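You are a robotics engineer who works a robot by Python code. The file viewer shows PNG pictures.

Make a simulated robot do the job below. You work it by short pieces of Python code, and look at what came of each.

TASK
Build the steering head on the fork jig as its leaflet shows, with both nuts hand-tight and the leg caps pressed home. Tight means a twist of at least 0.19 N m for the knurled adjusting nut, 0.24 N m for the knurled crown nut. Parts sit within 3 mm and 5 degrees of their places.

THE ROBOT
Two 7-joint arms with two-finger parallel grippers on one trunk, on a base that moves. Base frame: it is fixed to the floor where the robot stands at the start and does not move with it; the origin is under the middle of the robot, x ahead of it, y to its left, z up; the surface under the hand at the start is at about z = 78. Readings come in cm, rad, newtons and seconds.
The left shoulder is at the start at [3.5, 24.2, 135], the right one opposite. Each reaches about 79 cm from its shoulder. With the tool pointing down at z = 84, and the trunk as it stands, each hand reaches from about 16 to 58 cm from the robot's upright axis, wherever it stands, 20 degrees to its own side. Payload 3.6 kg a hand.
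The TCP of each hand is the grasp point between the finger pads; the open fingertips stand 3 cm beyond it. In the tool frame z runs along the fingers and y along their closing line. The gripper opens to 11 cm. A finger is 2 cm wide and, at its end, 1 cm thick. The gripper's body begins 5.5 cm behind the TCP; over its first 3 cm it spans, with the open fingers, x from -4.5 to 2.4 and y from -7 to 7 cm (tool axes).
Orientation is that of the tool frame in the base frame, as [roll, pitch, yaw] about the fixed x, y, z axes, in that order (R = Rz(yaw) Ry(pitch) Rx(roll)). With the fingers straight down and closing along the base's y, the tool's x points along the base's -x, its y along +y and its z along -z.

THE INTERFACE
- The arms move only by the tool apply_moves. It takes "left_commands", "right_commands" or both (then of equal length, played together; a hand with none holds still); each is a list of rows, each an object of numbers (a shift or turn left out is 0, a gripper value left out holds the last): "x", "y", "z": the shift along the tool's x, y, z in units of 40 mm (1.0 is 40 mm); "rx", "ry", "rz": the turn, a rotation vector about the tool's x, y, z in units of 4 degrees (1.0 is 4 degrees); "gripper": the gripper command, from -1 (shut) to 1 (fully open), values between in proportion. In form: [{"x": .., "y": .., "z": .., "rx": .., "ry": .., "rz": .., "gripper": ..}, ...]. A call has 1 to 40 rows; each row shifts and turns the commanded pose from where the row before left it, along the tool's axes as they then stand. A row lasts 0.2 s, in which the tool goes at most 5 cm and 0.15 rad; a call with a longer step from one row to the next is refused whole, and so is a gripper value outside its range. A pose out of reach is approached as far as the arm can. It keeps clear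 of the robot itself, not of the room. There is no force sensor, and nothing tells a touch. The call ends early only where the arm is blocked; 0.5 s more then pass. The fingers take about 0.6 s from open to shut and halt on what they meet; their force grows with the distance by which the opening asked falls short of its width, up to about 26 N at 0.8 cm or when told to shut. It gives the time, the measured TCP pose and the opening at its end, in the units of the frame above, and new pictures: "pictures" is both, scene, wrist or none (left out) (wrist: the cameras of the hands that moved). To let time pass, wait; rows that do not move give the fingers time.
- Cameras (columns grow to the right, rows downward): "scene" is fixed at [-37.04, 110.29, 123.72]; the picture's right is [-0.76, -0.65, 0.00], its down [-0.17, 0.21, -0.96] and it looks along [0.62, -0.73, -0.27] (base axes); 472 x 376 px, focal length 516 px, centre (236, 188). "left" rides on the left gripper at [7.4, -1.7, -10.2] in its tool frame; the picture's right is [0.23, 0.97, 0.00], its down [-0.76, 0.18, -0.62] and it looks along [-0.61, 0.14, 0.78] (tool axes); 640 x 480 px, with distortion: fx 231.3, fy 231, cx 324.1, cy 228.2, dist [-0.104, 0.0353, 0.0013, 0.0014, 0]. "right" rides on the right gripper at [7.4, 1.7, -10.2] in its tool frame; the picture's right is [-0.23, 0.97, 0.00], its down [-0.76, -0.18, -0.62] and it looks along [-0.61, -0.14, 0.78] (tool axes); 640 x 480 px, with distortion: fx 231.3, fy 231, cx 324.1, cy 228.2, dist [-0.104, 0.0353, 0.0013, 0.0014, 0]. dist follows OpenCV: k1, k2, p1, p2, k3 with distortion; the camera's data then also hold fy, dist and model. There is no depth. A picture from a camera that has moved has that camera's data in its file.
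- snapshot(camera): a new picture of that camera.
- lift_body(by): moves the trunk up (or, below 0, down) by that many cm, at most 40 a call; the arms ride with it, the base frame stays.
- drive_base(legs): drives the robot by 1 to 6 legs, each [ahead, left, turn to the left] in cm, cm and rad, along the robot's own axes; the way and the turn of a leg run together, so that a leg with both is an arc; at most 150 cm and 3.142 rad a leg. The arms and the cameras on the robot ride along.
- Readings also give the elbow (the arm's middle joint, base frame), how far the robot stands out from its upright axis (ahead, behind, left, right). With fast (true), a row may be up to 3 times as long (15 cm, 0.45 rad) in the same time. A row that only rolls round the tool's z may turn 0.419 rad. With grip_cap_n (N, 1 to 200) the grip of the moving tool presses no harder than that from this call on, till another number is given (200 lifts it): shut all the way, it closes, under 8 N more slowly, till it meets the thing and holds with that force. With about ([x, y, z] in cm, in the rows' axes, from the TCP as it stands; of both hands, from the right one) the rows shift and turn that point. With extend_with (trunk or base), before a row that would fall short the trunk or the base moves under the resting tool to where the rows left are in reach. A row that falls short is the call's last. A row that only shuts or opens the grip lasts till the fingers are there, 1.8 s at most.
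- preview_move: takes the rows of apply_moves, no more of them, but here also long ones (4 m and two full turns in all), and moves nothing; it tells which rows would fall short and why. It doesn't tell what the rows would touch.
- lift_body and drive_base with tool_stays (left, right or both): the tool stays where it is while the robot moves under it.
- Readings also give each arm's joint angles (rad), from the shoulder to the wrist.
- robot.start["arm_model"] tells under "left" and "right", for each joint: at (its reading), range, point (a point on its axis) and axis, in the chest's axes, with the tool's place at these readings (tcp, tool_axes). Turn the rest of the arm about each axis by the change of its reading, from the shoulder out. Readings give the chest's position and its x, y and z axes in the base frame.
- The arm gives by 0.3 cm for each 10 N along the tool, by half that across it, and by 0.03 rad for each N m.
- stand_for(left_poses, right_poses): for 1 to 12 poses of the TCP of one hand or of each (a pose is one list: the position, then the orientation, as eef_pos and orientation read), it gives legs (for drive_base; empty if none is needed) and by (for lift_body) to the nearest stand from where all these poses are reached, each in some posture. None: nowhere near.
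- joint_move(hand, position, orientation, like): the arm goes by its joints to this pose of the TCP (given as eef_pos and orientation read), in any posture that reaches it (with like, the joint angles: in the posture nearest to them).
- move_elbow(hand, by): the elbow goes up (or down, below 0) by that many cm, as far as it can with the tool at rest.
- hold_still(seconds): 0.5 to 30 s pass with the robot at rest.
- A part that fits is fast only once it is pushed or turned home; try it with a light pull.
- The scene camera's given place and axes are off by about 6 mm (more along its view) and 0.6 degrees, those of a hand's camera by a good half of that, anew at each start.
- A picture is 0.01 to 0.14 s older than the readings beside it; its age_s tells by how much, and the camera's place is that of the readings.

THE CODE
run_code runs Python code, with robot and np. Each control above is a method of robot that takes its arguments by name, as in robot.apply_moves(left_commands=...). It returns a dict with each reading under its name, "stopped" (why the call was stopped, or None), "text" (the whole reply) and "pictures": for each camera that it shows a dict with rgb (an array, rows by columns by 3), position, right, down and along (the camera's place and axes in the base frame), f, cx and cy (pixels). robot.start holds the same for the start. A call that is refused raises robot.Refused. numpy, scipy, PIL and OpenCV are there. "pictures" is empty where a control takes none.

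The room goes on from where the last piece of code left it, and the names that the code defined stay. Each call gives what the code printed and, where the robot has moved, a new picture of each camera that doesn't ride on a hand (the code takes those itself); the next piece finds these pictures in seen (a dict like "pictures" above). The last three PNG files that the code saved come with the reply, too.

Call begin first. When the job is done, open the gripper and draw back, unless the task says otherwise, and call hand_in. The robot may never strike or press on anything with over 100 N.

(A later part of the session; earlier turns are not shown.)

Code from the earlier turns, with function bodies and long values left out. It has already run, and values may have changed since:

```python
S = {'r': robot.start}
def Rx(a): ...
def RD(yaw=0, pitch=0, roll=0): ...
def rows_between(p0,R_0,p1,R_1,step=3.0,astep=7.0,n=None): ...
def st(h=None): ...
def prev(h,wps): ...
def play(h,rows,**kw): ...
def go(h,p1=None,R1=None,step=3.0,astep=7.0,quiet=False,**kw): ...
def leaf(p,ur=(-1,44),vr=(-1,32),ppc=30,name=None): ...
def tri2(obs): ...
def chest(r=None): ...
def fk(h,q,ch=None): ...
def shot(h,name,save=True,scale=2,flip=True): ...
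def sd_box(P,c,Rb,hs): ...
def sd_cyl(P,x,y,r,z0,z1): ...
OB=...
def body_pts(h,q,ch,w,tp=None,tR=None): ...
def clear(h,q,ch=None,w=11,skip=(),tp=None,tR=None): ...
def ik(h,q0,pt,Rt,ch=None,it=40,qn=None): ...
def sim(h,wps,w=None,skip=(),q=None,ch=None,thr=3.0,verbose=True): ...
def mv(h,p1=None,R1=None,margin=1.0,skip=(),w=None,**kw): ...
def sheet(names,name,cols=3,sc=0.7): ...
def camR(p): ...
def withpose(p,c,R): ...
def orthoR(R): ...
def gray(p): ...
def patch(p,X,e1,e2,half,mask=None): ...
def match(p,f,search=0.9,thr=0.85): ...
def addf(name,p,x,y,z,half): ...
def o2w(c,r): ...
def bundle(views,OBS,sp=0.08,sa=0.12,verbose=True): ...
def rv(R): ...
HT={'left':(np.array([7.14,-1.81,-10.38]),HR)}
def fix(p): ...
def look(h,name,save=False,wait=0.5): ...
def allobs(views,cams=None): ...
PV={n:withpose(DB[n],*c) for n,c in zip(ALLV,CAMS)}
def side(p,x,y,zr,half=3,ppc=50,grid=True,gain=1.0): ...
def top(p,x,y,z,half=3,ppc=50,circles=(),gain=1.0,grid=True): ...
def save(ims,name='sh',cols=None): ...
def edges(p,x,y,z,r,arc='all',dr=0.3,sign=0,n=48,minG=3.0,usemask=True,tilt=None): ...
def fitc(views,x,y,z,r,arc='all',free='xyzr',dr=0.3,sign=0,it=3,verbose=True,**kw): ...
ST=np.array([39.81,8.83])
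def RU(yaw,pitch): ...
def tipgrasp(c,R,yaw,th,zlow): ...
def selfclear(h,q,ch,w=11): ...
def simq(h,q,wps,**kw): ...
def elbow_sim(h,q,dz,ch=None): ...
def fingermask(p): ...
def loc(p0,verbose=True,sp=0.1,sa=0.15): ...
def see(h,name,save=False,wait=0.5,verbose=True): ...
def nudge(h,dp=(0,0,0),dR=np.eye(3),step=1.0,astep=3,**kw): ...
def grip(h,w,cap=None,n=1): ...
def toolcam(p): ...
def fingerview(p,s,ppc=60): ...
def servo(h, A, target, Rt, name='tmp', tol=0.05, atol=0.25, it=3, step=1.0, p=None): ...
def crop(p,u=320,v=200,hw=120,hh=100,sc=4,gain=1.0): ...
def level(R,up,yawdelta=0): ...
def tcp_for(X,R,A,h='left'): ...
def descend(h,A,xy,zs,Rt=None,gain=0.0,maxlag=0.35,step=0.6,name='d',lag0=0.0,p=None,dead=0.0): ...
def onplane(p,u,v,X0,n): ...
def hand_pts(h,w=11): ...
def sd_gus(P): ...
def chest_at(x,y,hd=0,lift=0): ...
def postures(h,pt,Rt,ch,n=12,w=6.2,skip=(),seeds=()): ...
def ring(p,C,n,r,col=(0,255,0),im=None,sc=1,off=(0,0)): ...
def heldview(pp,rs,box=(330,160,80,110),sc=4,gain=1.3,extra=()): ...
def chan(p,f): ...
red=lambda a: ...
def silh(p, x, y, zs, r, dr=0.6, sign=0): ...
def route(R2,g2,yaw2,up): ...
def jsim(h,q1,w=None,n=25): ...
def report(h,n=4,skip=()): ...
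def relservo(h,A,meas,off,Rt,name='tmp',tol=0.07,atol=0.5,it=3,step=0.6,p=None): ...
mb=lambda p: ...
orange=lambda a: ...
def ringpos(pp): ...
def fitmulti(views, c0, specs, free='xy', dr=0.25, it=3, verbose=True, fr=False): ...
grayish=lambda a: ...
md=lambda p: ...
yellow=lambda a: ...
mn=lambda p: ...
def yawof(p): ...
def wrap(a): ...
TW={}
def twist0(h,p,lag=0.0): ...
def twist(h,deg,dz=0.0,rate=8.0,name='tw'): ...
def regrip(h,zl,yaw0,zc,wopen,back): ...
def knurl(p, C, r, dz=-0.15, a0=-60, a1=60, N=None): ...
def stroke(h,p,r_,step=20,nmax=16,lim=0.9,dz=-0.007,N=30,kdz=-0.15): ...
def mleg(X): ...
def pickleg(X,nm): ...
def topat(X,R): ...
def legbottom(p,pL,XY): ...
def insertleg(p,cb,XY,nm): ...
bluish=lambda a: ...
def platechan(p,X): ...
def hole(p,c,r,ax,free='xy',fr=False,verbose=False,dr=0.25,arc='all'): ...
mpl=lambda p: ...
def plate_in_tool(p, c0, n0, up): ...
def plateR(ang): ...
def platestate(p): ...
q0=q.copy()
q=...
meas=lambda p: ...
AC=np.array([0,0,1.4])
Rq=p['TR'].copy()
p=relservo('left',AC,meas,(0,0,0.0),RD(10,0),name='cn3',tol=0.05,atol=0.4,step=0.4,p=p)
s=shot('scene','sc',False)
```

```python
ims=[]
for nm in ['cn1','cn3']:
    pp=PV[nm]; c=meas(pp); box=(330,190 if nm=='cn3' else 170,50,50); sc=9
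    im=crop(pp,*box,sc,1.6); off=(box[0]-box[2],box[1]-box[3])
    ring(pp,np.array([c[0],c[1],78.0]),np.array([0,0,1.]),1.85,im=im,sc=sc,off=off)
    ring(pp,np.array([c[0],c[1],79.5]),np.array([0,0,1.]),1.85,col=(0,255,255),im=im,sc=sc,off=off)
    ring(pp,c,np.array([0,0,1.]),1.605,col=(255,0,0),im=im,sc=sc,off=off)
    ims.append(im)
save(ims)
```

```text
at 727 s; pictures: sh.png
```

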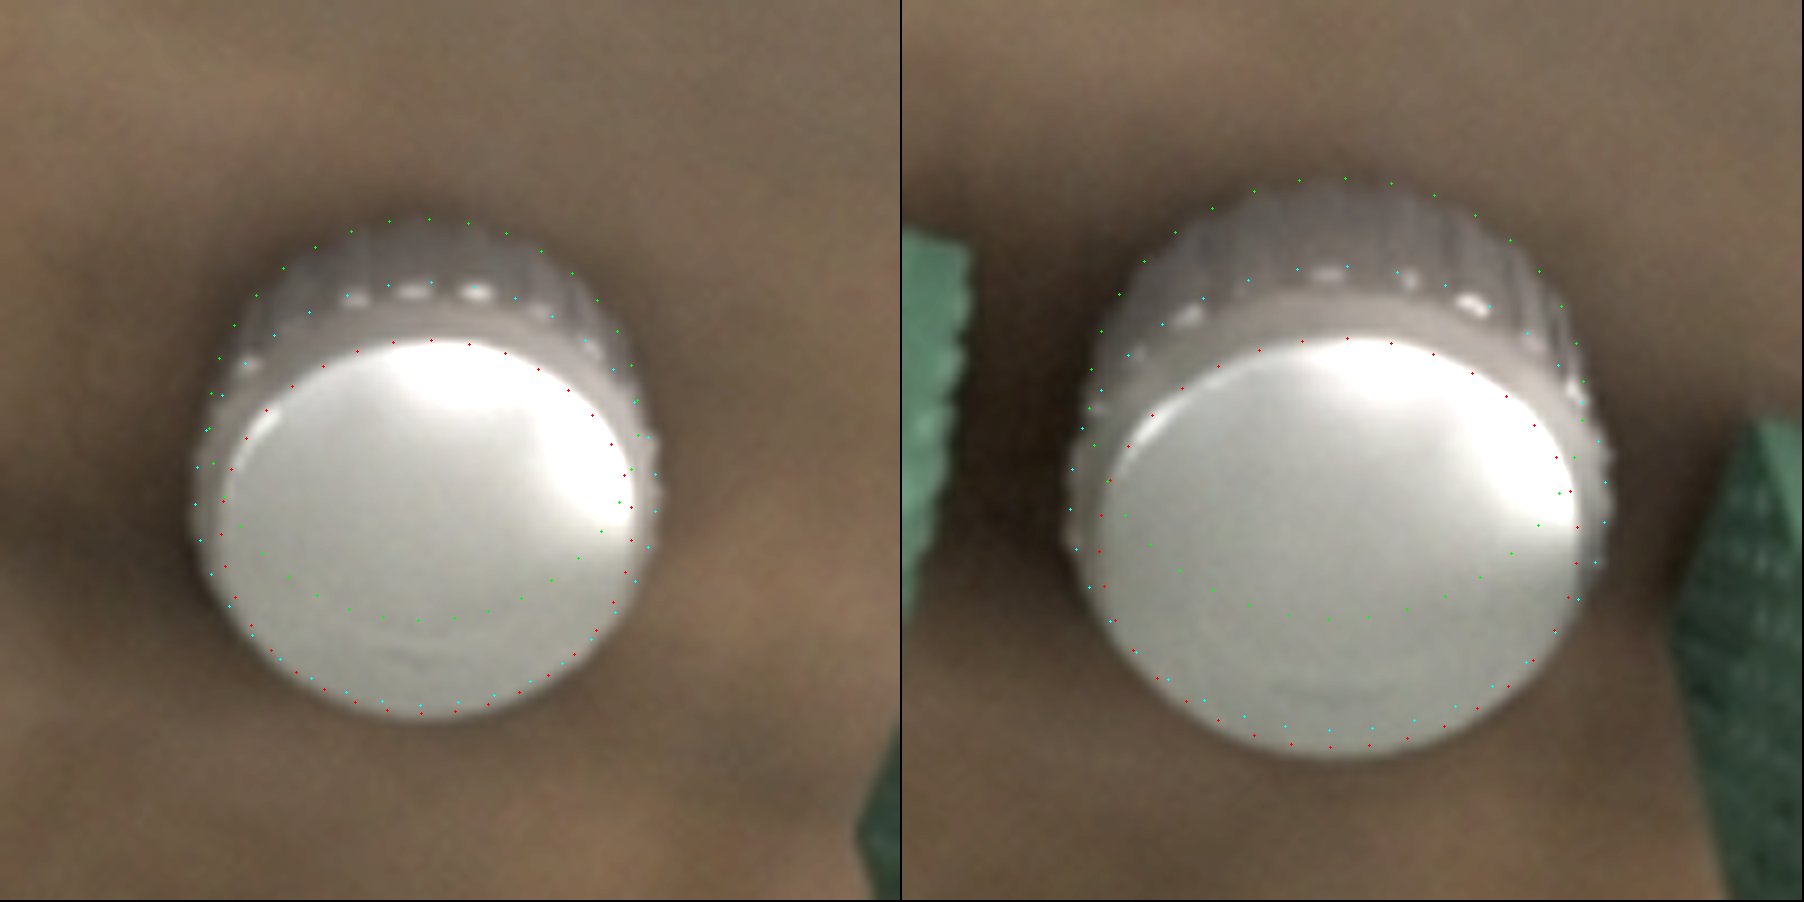

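```python
grip('left',4.3); grip('left',0,cap=200,n=3)
p=see('left','cn4')
def heldfit(p,c0,specs,free='xy',**kw):
    # fit in a flipped tool frame (z up), return in the tool frame
    Fm=np.diag([-1.,1,-1]); t,Rc=HT[p['h']]; q=withpose(p,Fm@t,Fm@Rc)
    par=fitmulti([q],Fm@np.array(c0,float),specs,free=free,**kw); par[:3]=Fm@par[:3]; return par
zt=p['TP'][2]-80.04
c=heldfit(p,(0,0,zt),[(0,1.605,'near',-1,None)]); print(c)
nudge('left',(0,0,4),step=1.0); p=see('left','cn5')
c2=heldfit(p,(0,0,zt),[(0,1.605,'near',-1,None)]); print(c2,p['w'])
save([crop(PV['cn4'],330,190,60,60,7,1.5),crop(p,330,190,60,60,7,1.5)])
```

```text
left width 4.29 at [43.59 51.76 81.47]
left width 3.56 at [43.7  51.73 81.45]
  loc n 0 d [0. 0. 0. 0. 0. 0.] tool [43.768 51.673 81.661] read-true [-0.07  0.06 -0.21] [0.08 0.04 0.03]
[ 0.108  0.057 -1.621  1.605] n 15 mad 0.005
[-0.108  0.057  1.621  1.605]
  loc n 0 d [0. 0. 0. 0. 0. 0.] tool [43.75  51.797 85.603] read-true [-0.12 -0.17 -0.17] [0.02 0.03 0.09]
[ 0.107  0.051 -1.621  1.605] n 15 mad 0.007
[-0.107  0.051  1.621  1.605] 3.56
at 731 s; pictures: scene, sh.png
```

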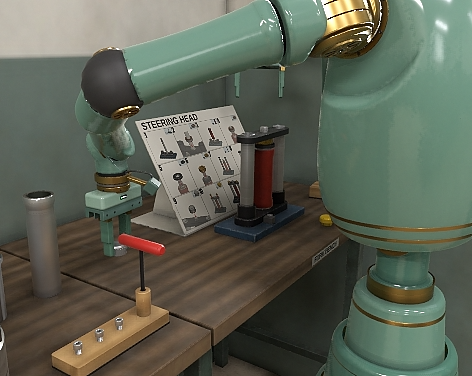

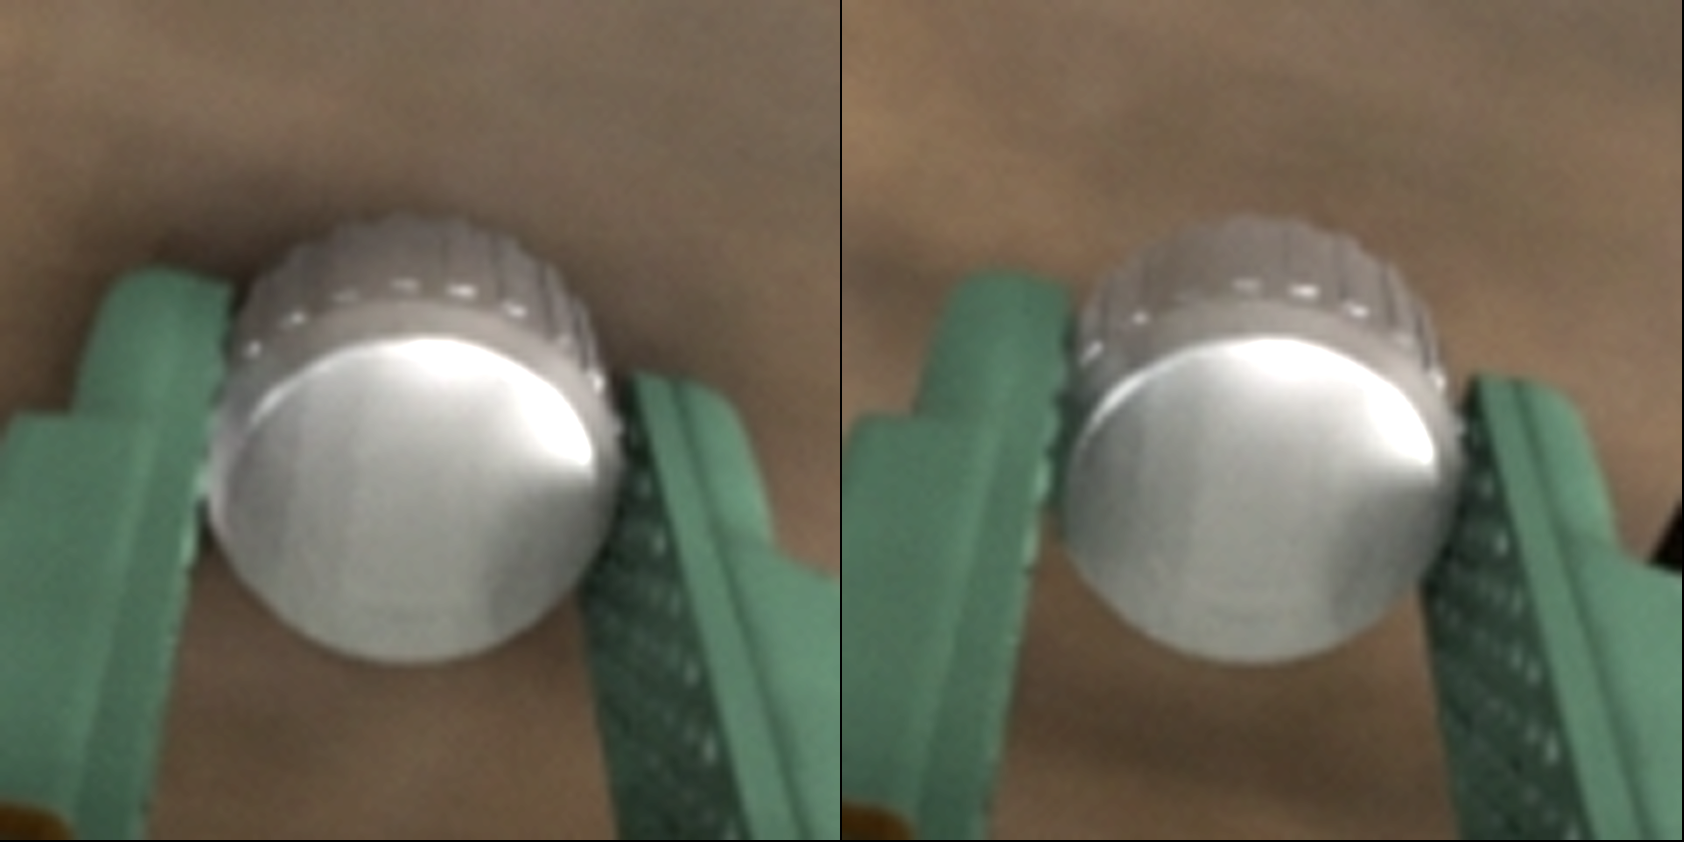

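```python
HOLD=dict(c=np.array([-0.05,0.04,1.55]),up=PV['cn4']['TR'].T@np.array([0,0,1.])); print(HOLD)
mv('left',(43.7,51.7,107),RD(10,0),step=3)
mv('left',(42,35,112),RD(20,0),step=3)
Rq=level(RD(30,0),HOLD['up'])
mv('left',tcp_for([*ST,109.0],Rq,HOLD['c']),Rq,step=2.5)
p=see('left','cn6',save=True); o=see('right','ob',save=True)
```

```text
{'c': array([-0.05,  0.04,  1.55]), 'up': array([ 0.004, -0.003, -1.   ])}
left at [ 43.58  51.78 106.91] err [-0.12  0.08 -0.09] aerr [-0.25 -0.1  -0.4 ] elb [20.2, 69.3, 127.16] w 3.56
left at [ 41.73  35.05 112.07] err [-0.27  0.05  0.07] aerr [0.03 0.01 0.2 ] elb [28.28, 60.83, 131.89] w 3.56
left at [ 39.86   8.92 110.39] err [ 0.233  0.116 -0.078] aerr [ 0.   -0.17 -0.17] elb [32.68, 36.84, 132.33] w 3.56
  loc n 34 d [-0.11 -0.01 -0.03  0.03  0.02 -0.06] tool [ 40.033   8.829 110.483] read-true [-0.18  0.07 -0.09] [-0.1  -0.   -0.05]
  loc n 39 d [ 0.04 -0.1   0.02  0.06  0.05 -0.01] tool [ 53.914  -7.237 111.005] read-true [-0.12  0.12  0.17] [ 0.02  0.1  -0.  ]
at 739 s; pictures: scene, cn6.png, ob.png
```

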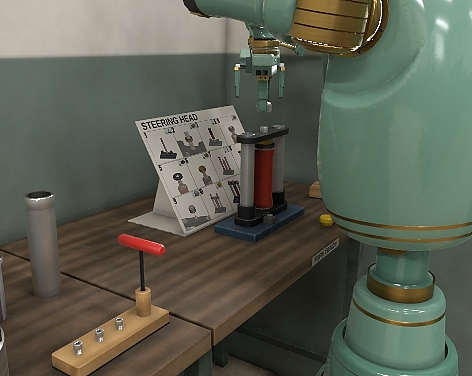

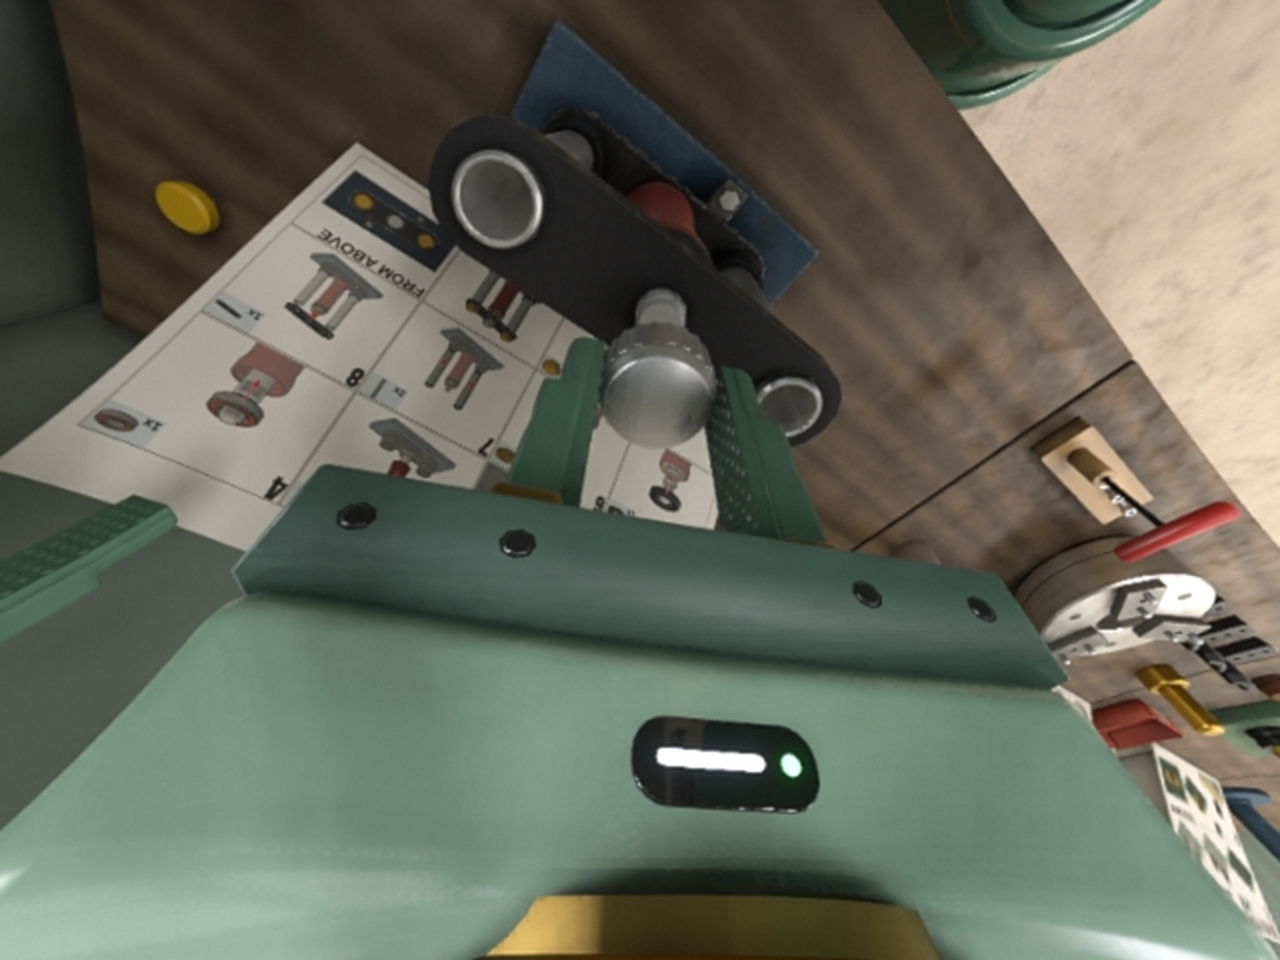

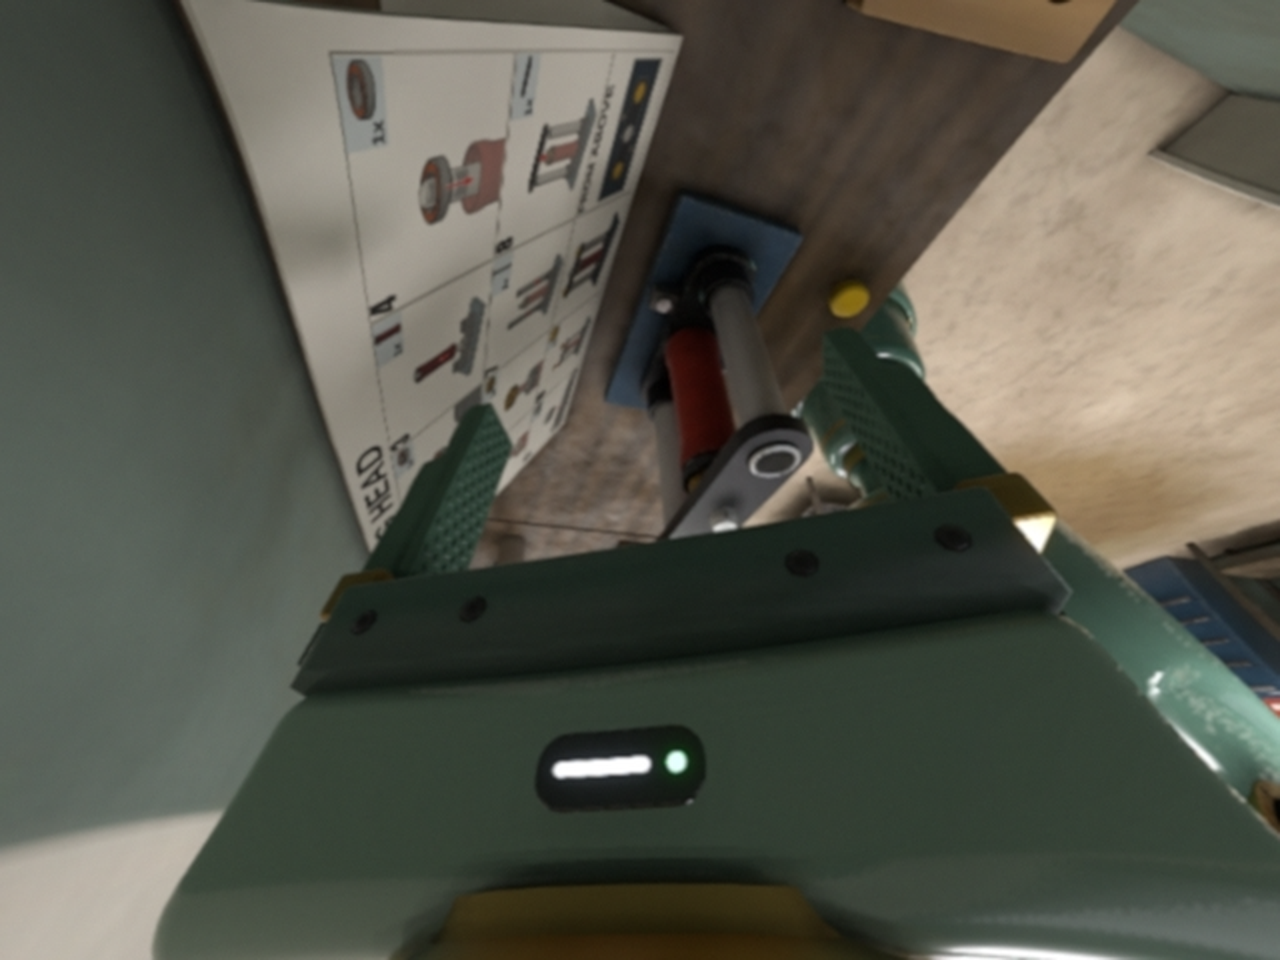

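```python
OB['lefthand']=lambda P:np.minimum(sd_cyl(P,ST[0],ST[1],12,110,140),sd_cyl(P,ST[0],ST[1],5,102,140))
print(S['r']['right_joint angles'],S['r']['right_elbow'])
for az in (-50,-65,-80,-100,-120,-140):
  for D,z,pt in ((16,106,45),(17,108,35)):
    P=np.r_[ST+D*np.array([np.cos(np.radians(az)),np.sin(np.radians(az))]),z]; yaw=az-180
    print(az,D,pt,P.round(1),end=' '); sim('right',[(P,RD(yaw,pt))],thr=6)
```

```text
[1.707, 0.618, -1.614, 1.061, -1.937, 2.014, 0.686] [29.65, -20.59, 128.86]
-50 16 45 [ 50.1  -3.4 106. ] sim right ikerr 0.00 q [ 1.51  0.54 -1.58  0.81 -1.67  2.21  0.38] elb [ 30.5 -18.4 123.5] {('lefthand', 'body'): 4.7, ('top', 'finger'): 5.0, ('lefthand', 'finger'): 5.3}
-50 17 35 [ 50.7  -4.2 108. ] sim right ikerr 0.00 q [ 1.58  0.6  -1.56  0.96 -1.75  2.11  0.53] elb [ 29.8 -20.  125.5] {('lefthand', 'body'): 4.5, ('lefthand', 'finger'): 5.2}
-65 16 45 [ 46.6  -5.7 106. ] sim right ikerr 0.00 q [ 1.37  0.84 -1.36  1.25 -1.57  1.89  0.89] elb [ 24.6 -26.2 121.7] {('rwall', 'elbow'): 1.2, ('rwall', 'fore'): 2.5, ('lefthand', 'body'): 4.7, ('rwall', 'upper'): 4.9, ('top', 'finger'): 5.1, ('lefthand', 'finger'): 5.3, ('legR', 'finger'): 5.8}
-65 17 35 [ 47.   -6.6 108. ] sim right ikerr 0.00 q [ 1.46  0.87 -1.4   1.34 -1.69  1.89  0.99] elb [ 24.6 -26.8 123.8] {('rwall', 'elbow'): 0.6, ('rwall', 'fore'): 2.7, ('rwall', 'upper'): 4.4, ('lefthand', 'body'): 4.5, ('lefthand', 'finger'): 5.2}
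-80 16 45 [ 42.6  -6.9 106. ] sim right ikerr 0.00 q [ 1.21  1.09 -1.22  1.61 -1.47  1.58  1.31] elb [ 18.2 -31.2 121.1] {('rwall', 'elbow'): -3.0, ('rwall', 'fore'): -0.7, ('rwall', 'upper'): 1.3, ('lefthand', 'body'): 4.6, ('top', 'finger'): 5.0, ('lefthand', 'finger'): 5.2}
-80 17 35 [ 42.8  -7.9 108. ] sim right ikerr 0.00 q [ 1.34  1.1  -1.28  1.68 -1.63  1.65  1.4 ] elb [ 18.6 -31.3 123.1] {('rwall', 'elbow'): -3.2, ('rwall', 'fore'): -0.3, ('rwall', 'upper'): 1.1, ('lefthand', 'body'): 4.4, ('lefthand', 'finger'): 5.1}
-100 16 45 [ 37.   -6.9 106. ] sim right ikerr 0.00 q [ 1.04  1.38 -1.16  2.03 -1.4   1.09  1.84] elb [ 10.1 -34.9 123.5] {('rwall', 'elbow'): -5.8, ('rwall', 'fore'): -2.1, ('rwall', 'upper'): -1.1, ('lefthand', 'body'): 3.5, ('lefthand', 'finger'): 4.3, ('top', 'finger'): 5.1, ('legR', 'finger'): 5.9}
-100 17 35 [ 36.9  -7.9 108. ] sim right ikerr 0.00 q [ 1.2   1.37 -1.21  2.08 -1.62  1.29  1.97] elb [ 11.  -34.8 124.5] {('rwall', 'elbow'): -5.8, ('rwall', 'fore'): -1.6, ('rwall', 'upper'): -1.1, ('lefthand', 'body'): 3.4, ('lefthand', 'finger'): 4.3}
-120 16 45 [ 31.8  -5.  106. ] sim right ikerr 0.00 q [ 0.96  1.58 -1.22  2.42 -1.76  0.67  2.64] elb [  4.9 -36.1 126.7] {('rwall', 'elbow'): -6.3, ('rwall', 'upper'): -1.6, ('rwall', 'fore'): -1.0, ('lefthand', 'body'): 1.9, ('lefthand', 'finger'): 2.9, ('top', 'finger'): 4.9, ('lefthand', 'wrist'): 5.3, ('legR', 'finger'): 5.5}
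-120 17 35 [ 31.3  -5.9 108. ] sim right ikerr 0.00 q [ 1.13  1.55 -1.22  2.45 -1.87  1.02  2.68] elb [  5.8 -36.  126.7] {('rwall', 'elbow'): -6.3, ('rwall', 'upper'): -1.6, ('rwall', 'fore'): -0.4, ('lefthand', 'body'): 1.7, ('lefthand', 'finger'): 3.0, ('lefthand', 'wrist'): 4.8}
-140 16 45 [ 27.6  -1.5 106. ] sim right ikerr 7.07 q [-0.15  1.28 -0.09  2.42 -2.03  0.92  2.84] elb [  3.2 -34.7 117.9] {('rwall', 'elbow'): -6.1, ('rwall', 'upper'): -1.4, ('lefthand', 'body'): -0.2, ('rwall', 'fore'): 0.6, ('lefthand', 'finger'): 1.2, ('lefthand', 'wrist'): 3.2, ('top', 'finger'): 4.1, ('legR', 'finger'): 4.7}
-140 17 35 [ 26.8  -2.1 108. ] sim right ikerr 7.78 q [ 0.35  1.16 -0.28  2.4  -2.16  1.59  2.8 ] elb [  8.7 -33.1 115.4] {('rwall', 'elbow'): -5.9, ('rwall', 'upper'): -1.2, ('lefthand', 'body'): -0.5, ('lefthand', 'finger'): 1.0, ('rwall', 'fore'): 1.1, ('lefthand', 'wrist'): 2.6, ('top', 'finger'): 5.6, ('legR', 'finger'): 5.9}
at 739 s; pictures: none, as the robot has not moved
```

```python
az=-52; P=np.r_[ST+17*np.array([np.cos(np.radians(az)),np.sin(np.radians(az))]),106.5]
mv('right',P,RD(az-180,45),step=1.5,astep=5); report('right')
LH=OB.pop('lefthand')
p=servo('left',HOLD['c'],[*ST,106.3],Rq,name='cn7',tol=0.05,atol=0.3,step=0.8)
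o=see('right','ob',save=True)
q=toolcam(p); 
save([heldview(p,[(HOLD['c'],1.605),(HOLD['c']+[0,0,2.04],1.85)],box=(330,180,70,70),sc=6,extra=[(np.r_[ST,101.9],1.0)]),side(o,*ST,(99,109),half=5,ppc=80,gain=1.4)])
```

```text
right at [ 50.18  -4.51 106.41] err [-0.096  0.056 -0.09 ] aerr [ 0.19 -0.09 -0.27] elb [30.17, -19.06, 123.57] w 10.98
      {('lefthand', 'body'): 5.7, ('top', 'finger'): 5.9, ('lefthand', 'finger'): 5.9, ('legR', 'finger'): 6.9} q [1.51, 0.572, -1.562, 0.82, -1.665, 2.197, 0.405]
  servo 0 n 33 err [-0.26 -0.04 -2.63] ang [-0.12  0.16  0.12]
  servo 1 n 29 err [0.09 0.05 0.06] ang [-0.1   0.2   0.12]
  servo 2 n 30 err [-0.04  0.05 -0.02] ang [ 0.18 -0.25 -0.39]
  servo 3 n 30 err [ 0.04 -0.03 -0.02] ang [-0.16  0.13  0.12]
  loc n 24 d [ 0.03 -0.03 -0.07  0.18 -0.11 -0.11] tool [ 50.205  -4.563 106.306] read-true [-0.04  0.06  0.12] [-0.16  0.15  0.02]
at 745 s; pictures: scene, ob.png, sh.png
```

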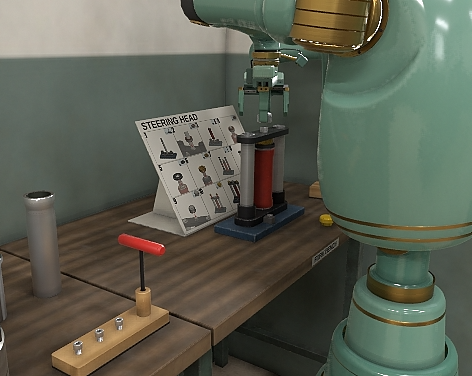

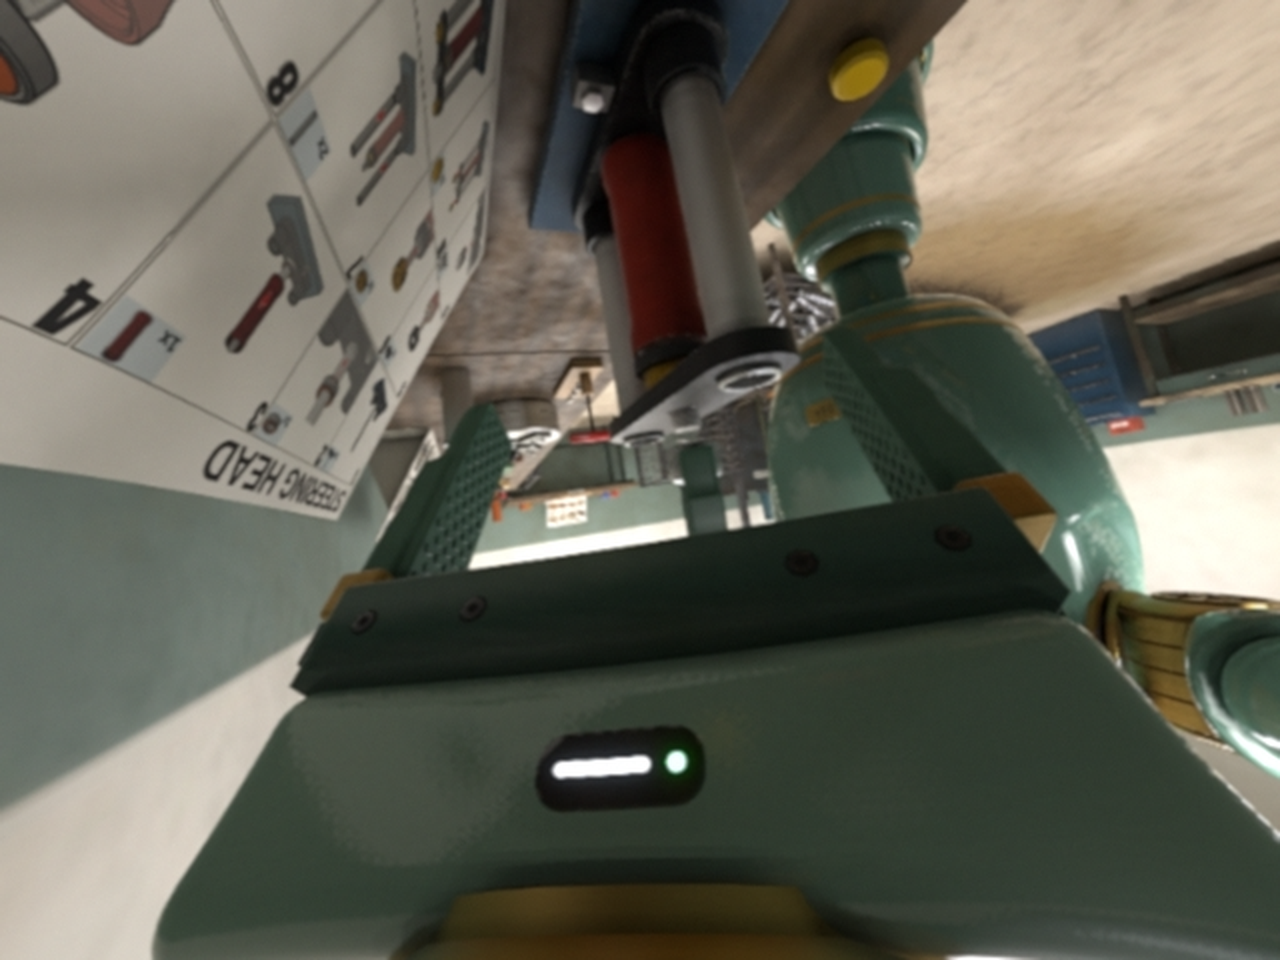

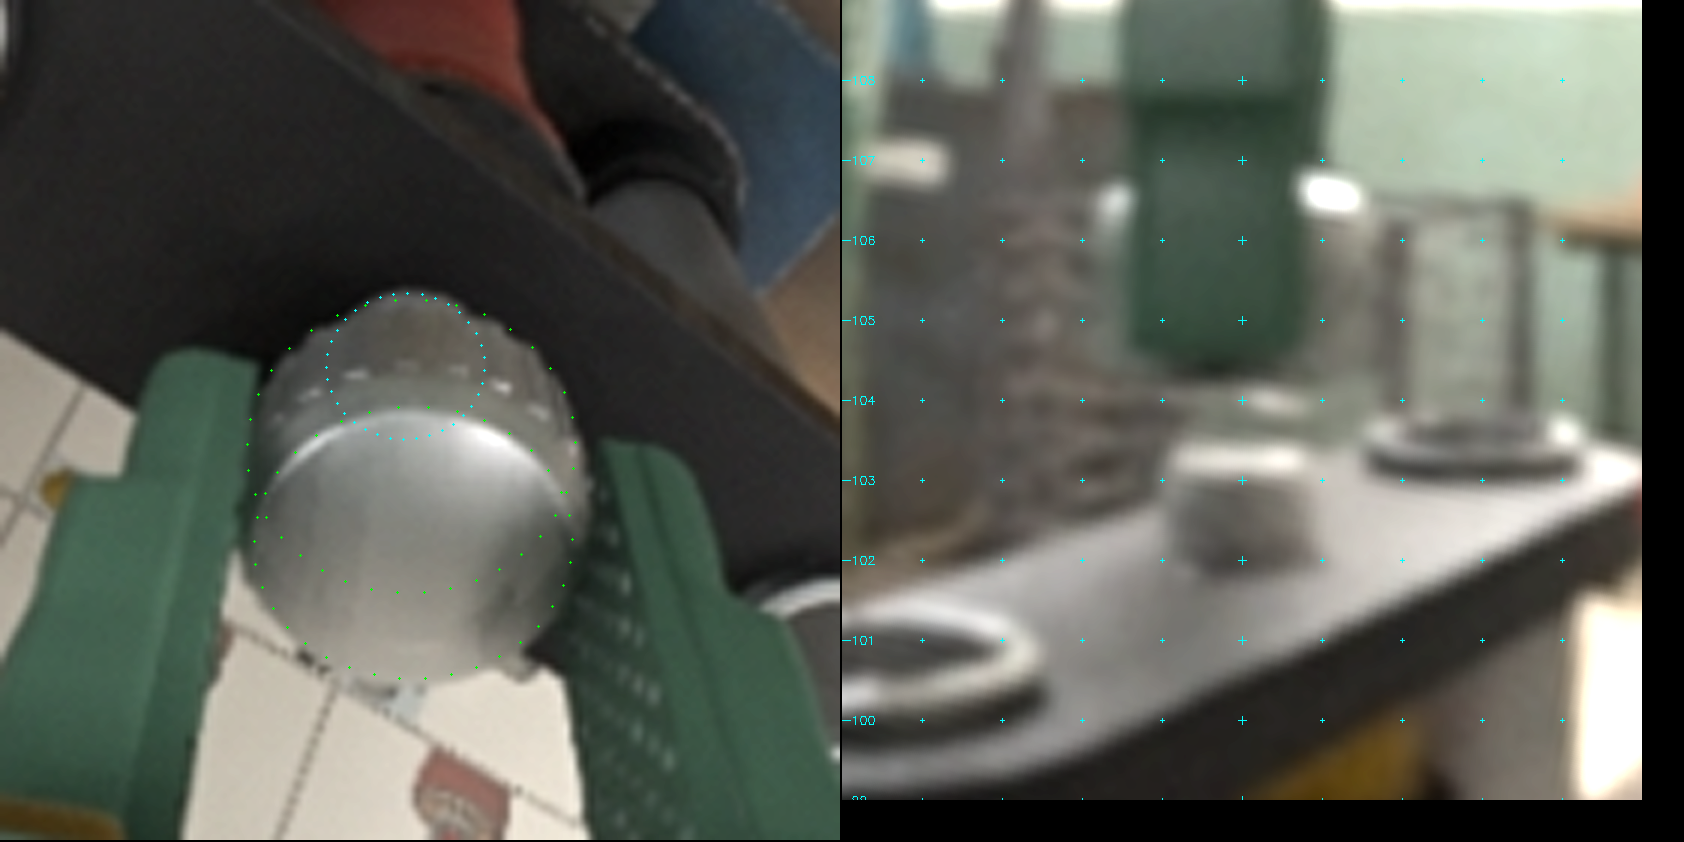

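```python
p,lag=descend('left',HOLD['c'],ST,[105.6,105.2,104.9,104.65,104.4,104.2,104.0,103.8],Rq,p=p,step=0.3,maxlag=0.2,name='cn8')
o=see('right','ob',wait=0)
save([heldview(p,[(HOLD['c'],1.605),(HOLD['c']+[0,0,2.04],1.85)],box=(330,180,70,70),sc=6),side(o,*ST,(99,109),half=5,ppc=80,gain=1.4)])
print(knurl(p,HOLD['c'],1.85,dz=-0.6))
```

```text
z 105.60 lag -0.03 xy err [-0.12  0.  ] n 27 w 3.56 [ 0.1  -0.12 -0.17]
  z 105.20 lag 0.06 xy err [-0.09 -0.04] n 28 w 3.56 [ 0.12 -0.15 -0.13]
  z 104.90 lag 0.05 xy err [-0.08  0.02] n 27 w 3.56 [ 0.13 -0.15 -0.13]
  z 104.65 lag 0.01 xy err [-0.03  0.01] n 26 w 3.56 [ 0.14 -0.16 -0.15]
  z 104.40 lag -0.02 xy err [0.   0.04] n 26 w 3.56 [ 0.2  -0.09 -0.14]
  z 104.20 lag 0.18 xy err [0.   0.04] n 26 w 3.56 [ 0.21 -0.11 -0.14]
  z 104.00 lag 0.38 xy err [-0.    0.05] n 27 w 3.56 [ 0.15 -0.23 -0.12]
  -> lagging, stop
  loc n 25 d [ 0.03 -0.02 -0.07  0.17 -0.1  -0.11] tool [ 50.221  -4.535 106.354] read-true [-0.02  0.03 -0.  ] [-0.14  0.14  0.01]
(23, 0.85, 8.5)
at 753 s; pictures: scene, sh.png
```

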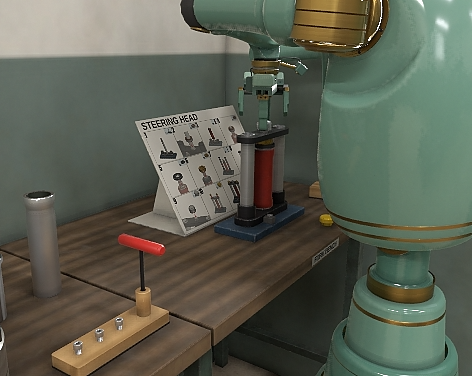

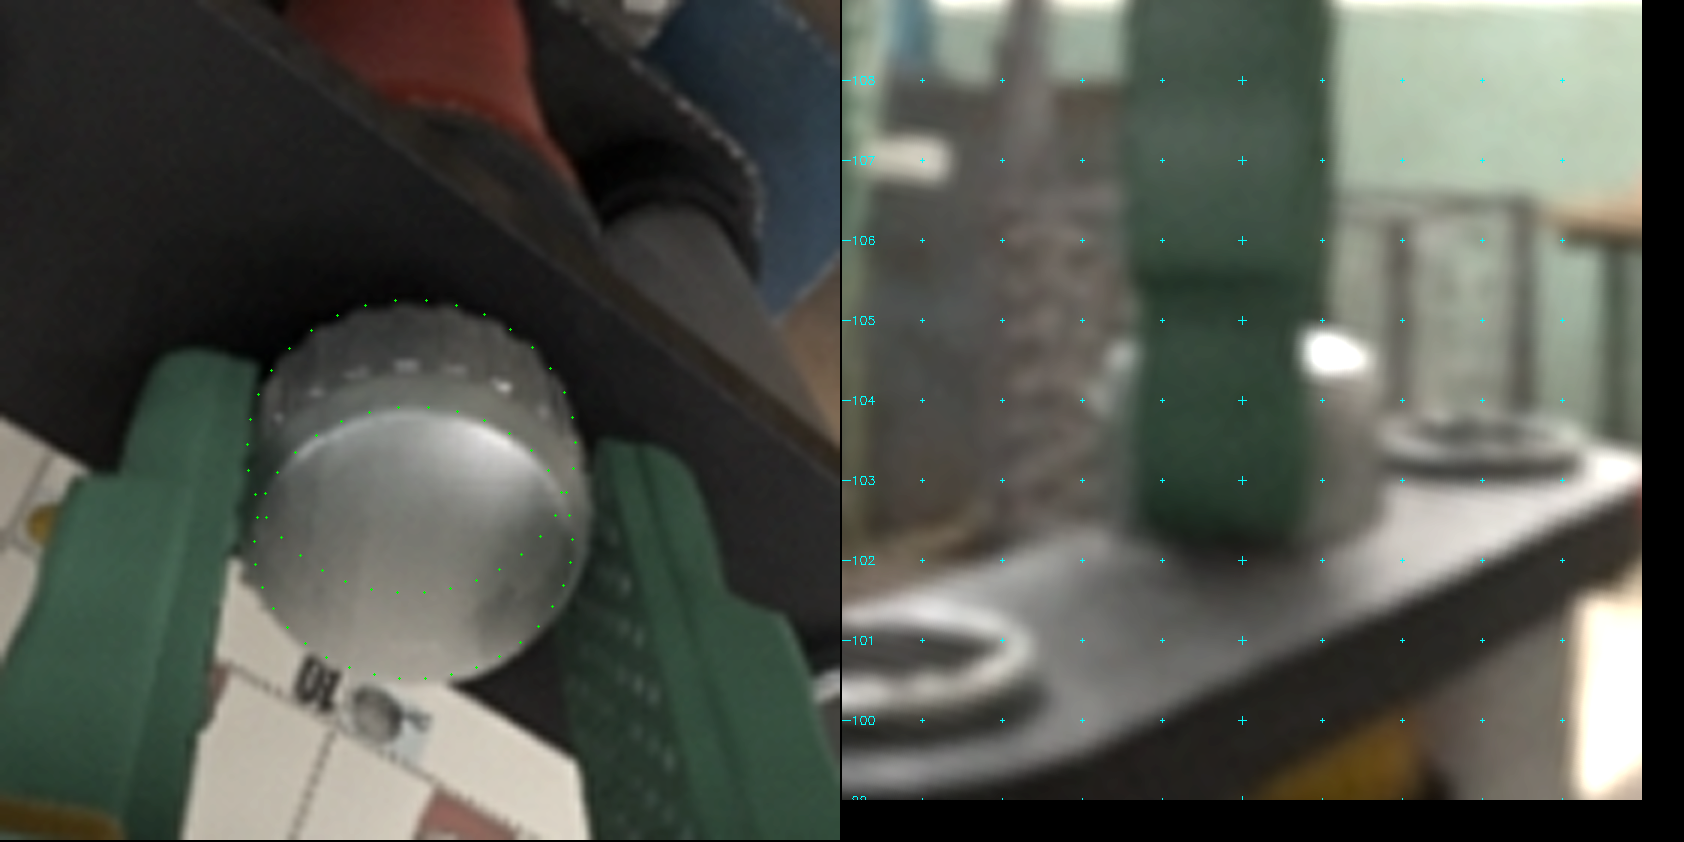

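```python
nudge('left',(0,0,0.18)); p=see('left','tw',verbose=False)
TW['tot']=0; twist0('left',p,lag=0.2)
KL=[]
def stroke2(h,p,step=20,nmax=13,lim=1.0,dz=-0.008):
    for i in range(nmax):
        p,zl,yl,r=twist(h,step,dz=dz,rate=5); k=knurl(p,HOLD['c'],1.85,dz=-0.6,N=24); KL.append((TW['tot'],p)); print('        knurl',k,'elb',r[h+'_elbow'])
        if r['stopped'] or yl>lim: break
    return p,zl,yl
print(knurl(p,HOLD['c'],1.85,dz=-0.6,N=24))
p,zl,yl=stroke2('left',p,nmax=7)
o=see('right','ob',wait=0)
save([heldview(p,[(HOLD['c'],1.605),(HOLD['c']+[0,0,2.04],1.85)],box=(330,180,70,70),sc=6),side(o,*ST,(99,109),half=5,ppc=80,gain=1.4)])
```

```text
(24, 1.06, 7.83)
  tot   20 z 104.36 zlag 0.19 yawlag 0.13 xy [0.04 0.05] tilt [-0.2  -0.04] n 9 w 3.56 q7 2.15
        knurl (24, 1.33, 5.14) elb [33.28, 36.93, 128.29]
  tot   40 z 104.36 zlag 0.20 yawlag 0.03 xy [0.07 0.01] tilt [-0.23  0.02] n 4 w 3.56 q7 1.829
        knurl (24, 0.85, 4.71) elb [33.27, 37.3, 127.33]
  tot   60 z 104.34 zlag 0.19 yawlag 0.02 xy [ 0.11 -0.03] tilt [-0.14  0.09] n 17 w 3.56 q7 1.506
        knurl (24, 0.72, 2.99) elb [33.22, 37.01, 126.29]
  tot   80 z 104.31 zlag 0.17 yawlag -0.29 xy [ 0.09 -0.05] tilt [-0.13  0.16] n 32 w 3.56 q7 1.178
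        knurl (24, -0.85, 3.18) elb [33.23, 37.23, 125.14]
  tot  100 z 104.28 zlag 0.15 yawlag -0.26 xy [ 0.02 -0.08] tilt [-0.2   0.24] n 39 w 3.56 q7 0.864
        knurl (24, -2.18, 2.62) elb [33.4, 37.0, 123.69]
  tot  120 z 104.29 zlag 0.16 yawlag 0.12 xy [ 0.02 -0.08] tilt [-0.06  0.31] n 43 w 3.56 q7 0.546
        knurl (24, -4.95, 1.74) elb [32.73, 36.91, 122.83]
  tot  140 z 104.26 zlag 0.14 yawlag -0.20 xy [-0.01 -0.07] tilt [0.03 0.39] n 56 w 3.56 q7 0.216
        knurl (24, 4.63, 2.84) elb [32.66, 36.85, 121.89]
  loc n 24 d [ 0.03 -0.01 -0.06  0.16 -0.1  -0.13] tool [ 50.234  -4.573 106.357] read-true [-0.02 -0.03  0.08] [-0.15  0.15  0.04]
at 765 s; pictures: scene, sh.png
```

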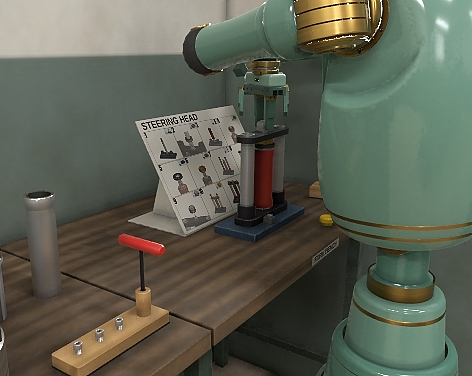

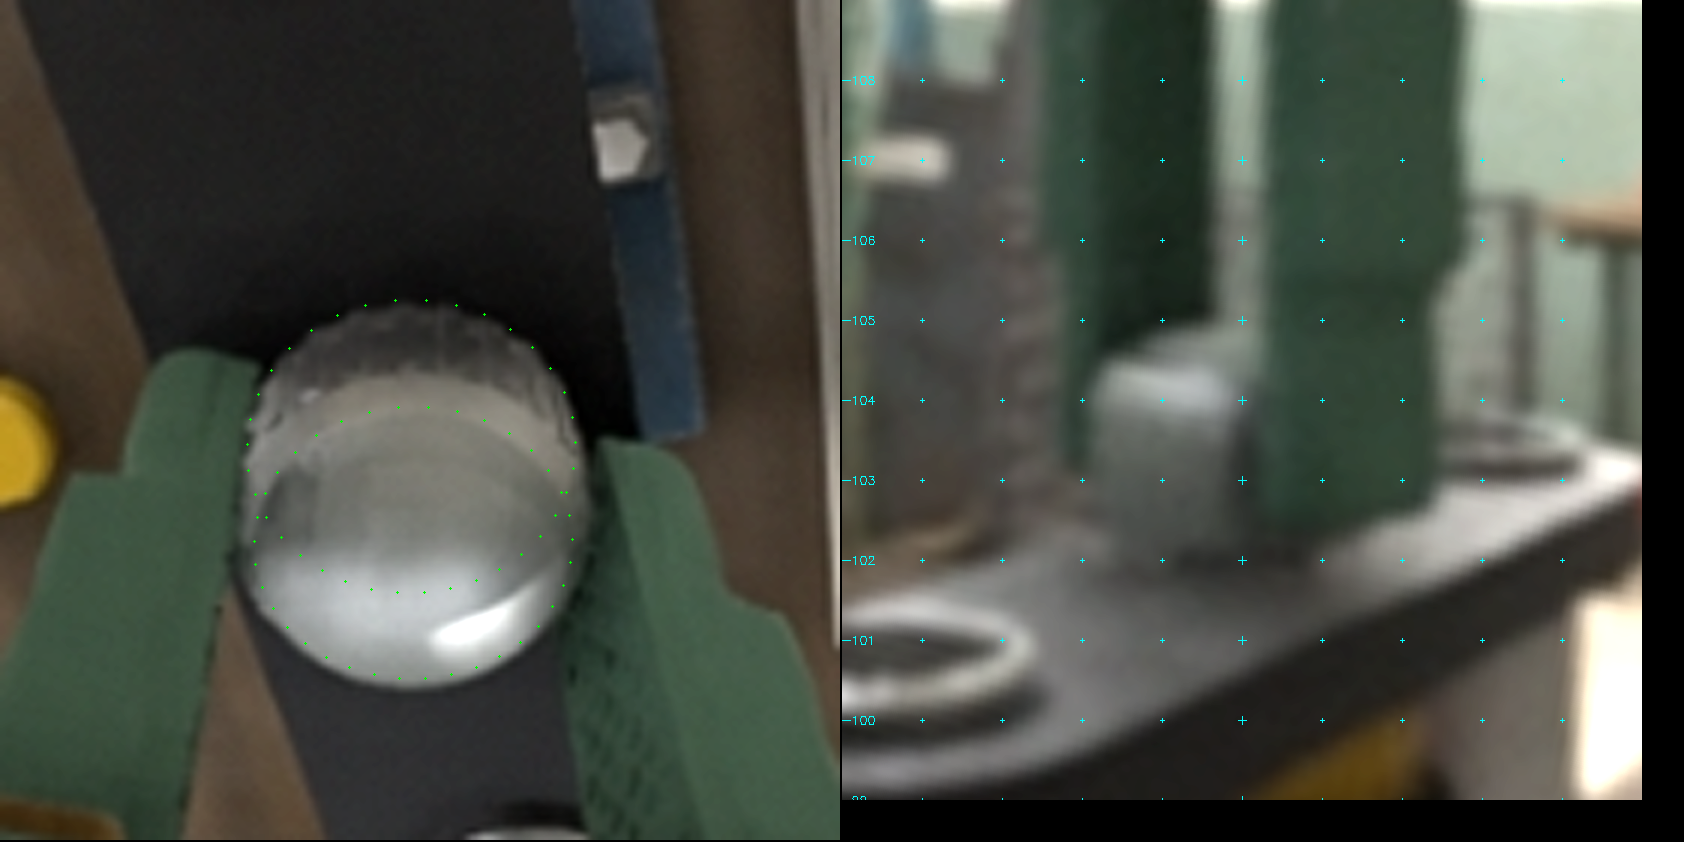

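```python
p,zl,yl=stroke2('left',p,nmax=6,dz=-0.012)
report('left')
o=see('right','ob',wait=0)
save([heldview(p,[(HOLD['c'],1.605),(HOLD['c']+[0,0,2.04],1.85)],box=(330,180,70,70),sc=6),side(o,*ST,(99,109),half=5,ppc=80,gain=1.4)])
```

```text
tot  160 z 104.24 zlag 0.13 yawlag -0.14 xy [-0.02 -0.04] tilt [0.2  0.81] n 39 w 3.56 q7 -0.099
        knurl (24, 4.62, 4.35) elb [32.5, 36.78, 120.34]
  tot  180 z 104.25 zlag 0.15 yawlag -0.20 xy [-0.02 -0.05] tilt [0.35 0.41] n 27 w 3.56 q7 -0.428
        knurl (24, 4.32, 4.95) elb [31.94, 36.35, 119.74]
  tot  200 z 104.23 zlag 0.14 yawlag -0.29 xy [-0.03 -0.05] tilt [0.53 0.41] n 15 w 3.56 q7 -0.756
        knurl (24, 5.02, 3.64) elb [31.8, 36.32, 118.53]
  tot  220 z 104.24 zlag 0.16 yawlag -0.11 xy [-0.07 -0.03] tilt [0.48 0.28] n 6 w 3.56 q7 -1.066
        knurl (24, 5.31, 3.44) elb [31.35, 35.58, 117.6]
  tot  240 z 104.29 zlag 0.23 yawlag -0.35 xy [-0.03 -0.02] tilt [0.61 0.15] n 17 w 3.56 q7 -1.414
        knurl (24, 5.4, 1.39) elb [31.26, 35.51, 117.78]
  tot  260 z 104.30 zlag 0.25 yawlag -0.24 xy [-0.05 -0.03] tilt [0.52 0.14] n 27 w 3.56 q7 -1.763
        knurl (24, 3.44, 1.16) elb [31.03, 35.67, 117.54]
      {('stem', 'finger'): 0.5, ('top', 'finger'): 0.8, ('tube', 'finger'): 2.0, ('legR', 'finger'): 3.9} q [1.269, -0.168, -1.19, 1.33, 1.99, -2.396, -1.763]
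  loc n 25 d [-0.05  0.08 -0.04  0.18 -0.2  -0.08] tool [ 50.226  -4.553 106.378] read-true [-0.08  0.14  0.1 ] [-0.15  0.15  0.02]
at 775 s; pictures: scene, sh.png
```

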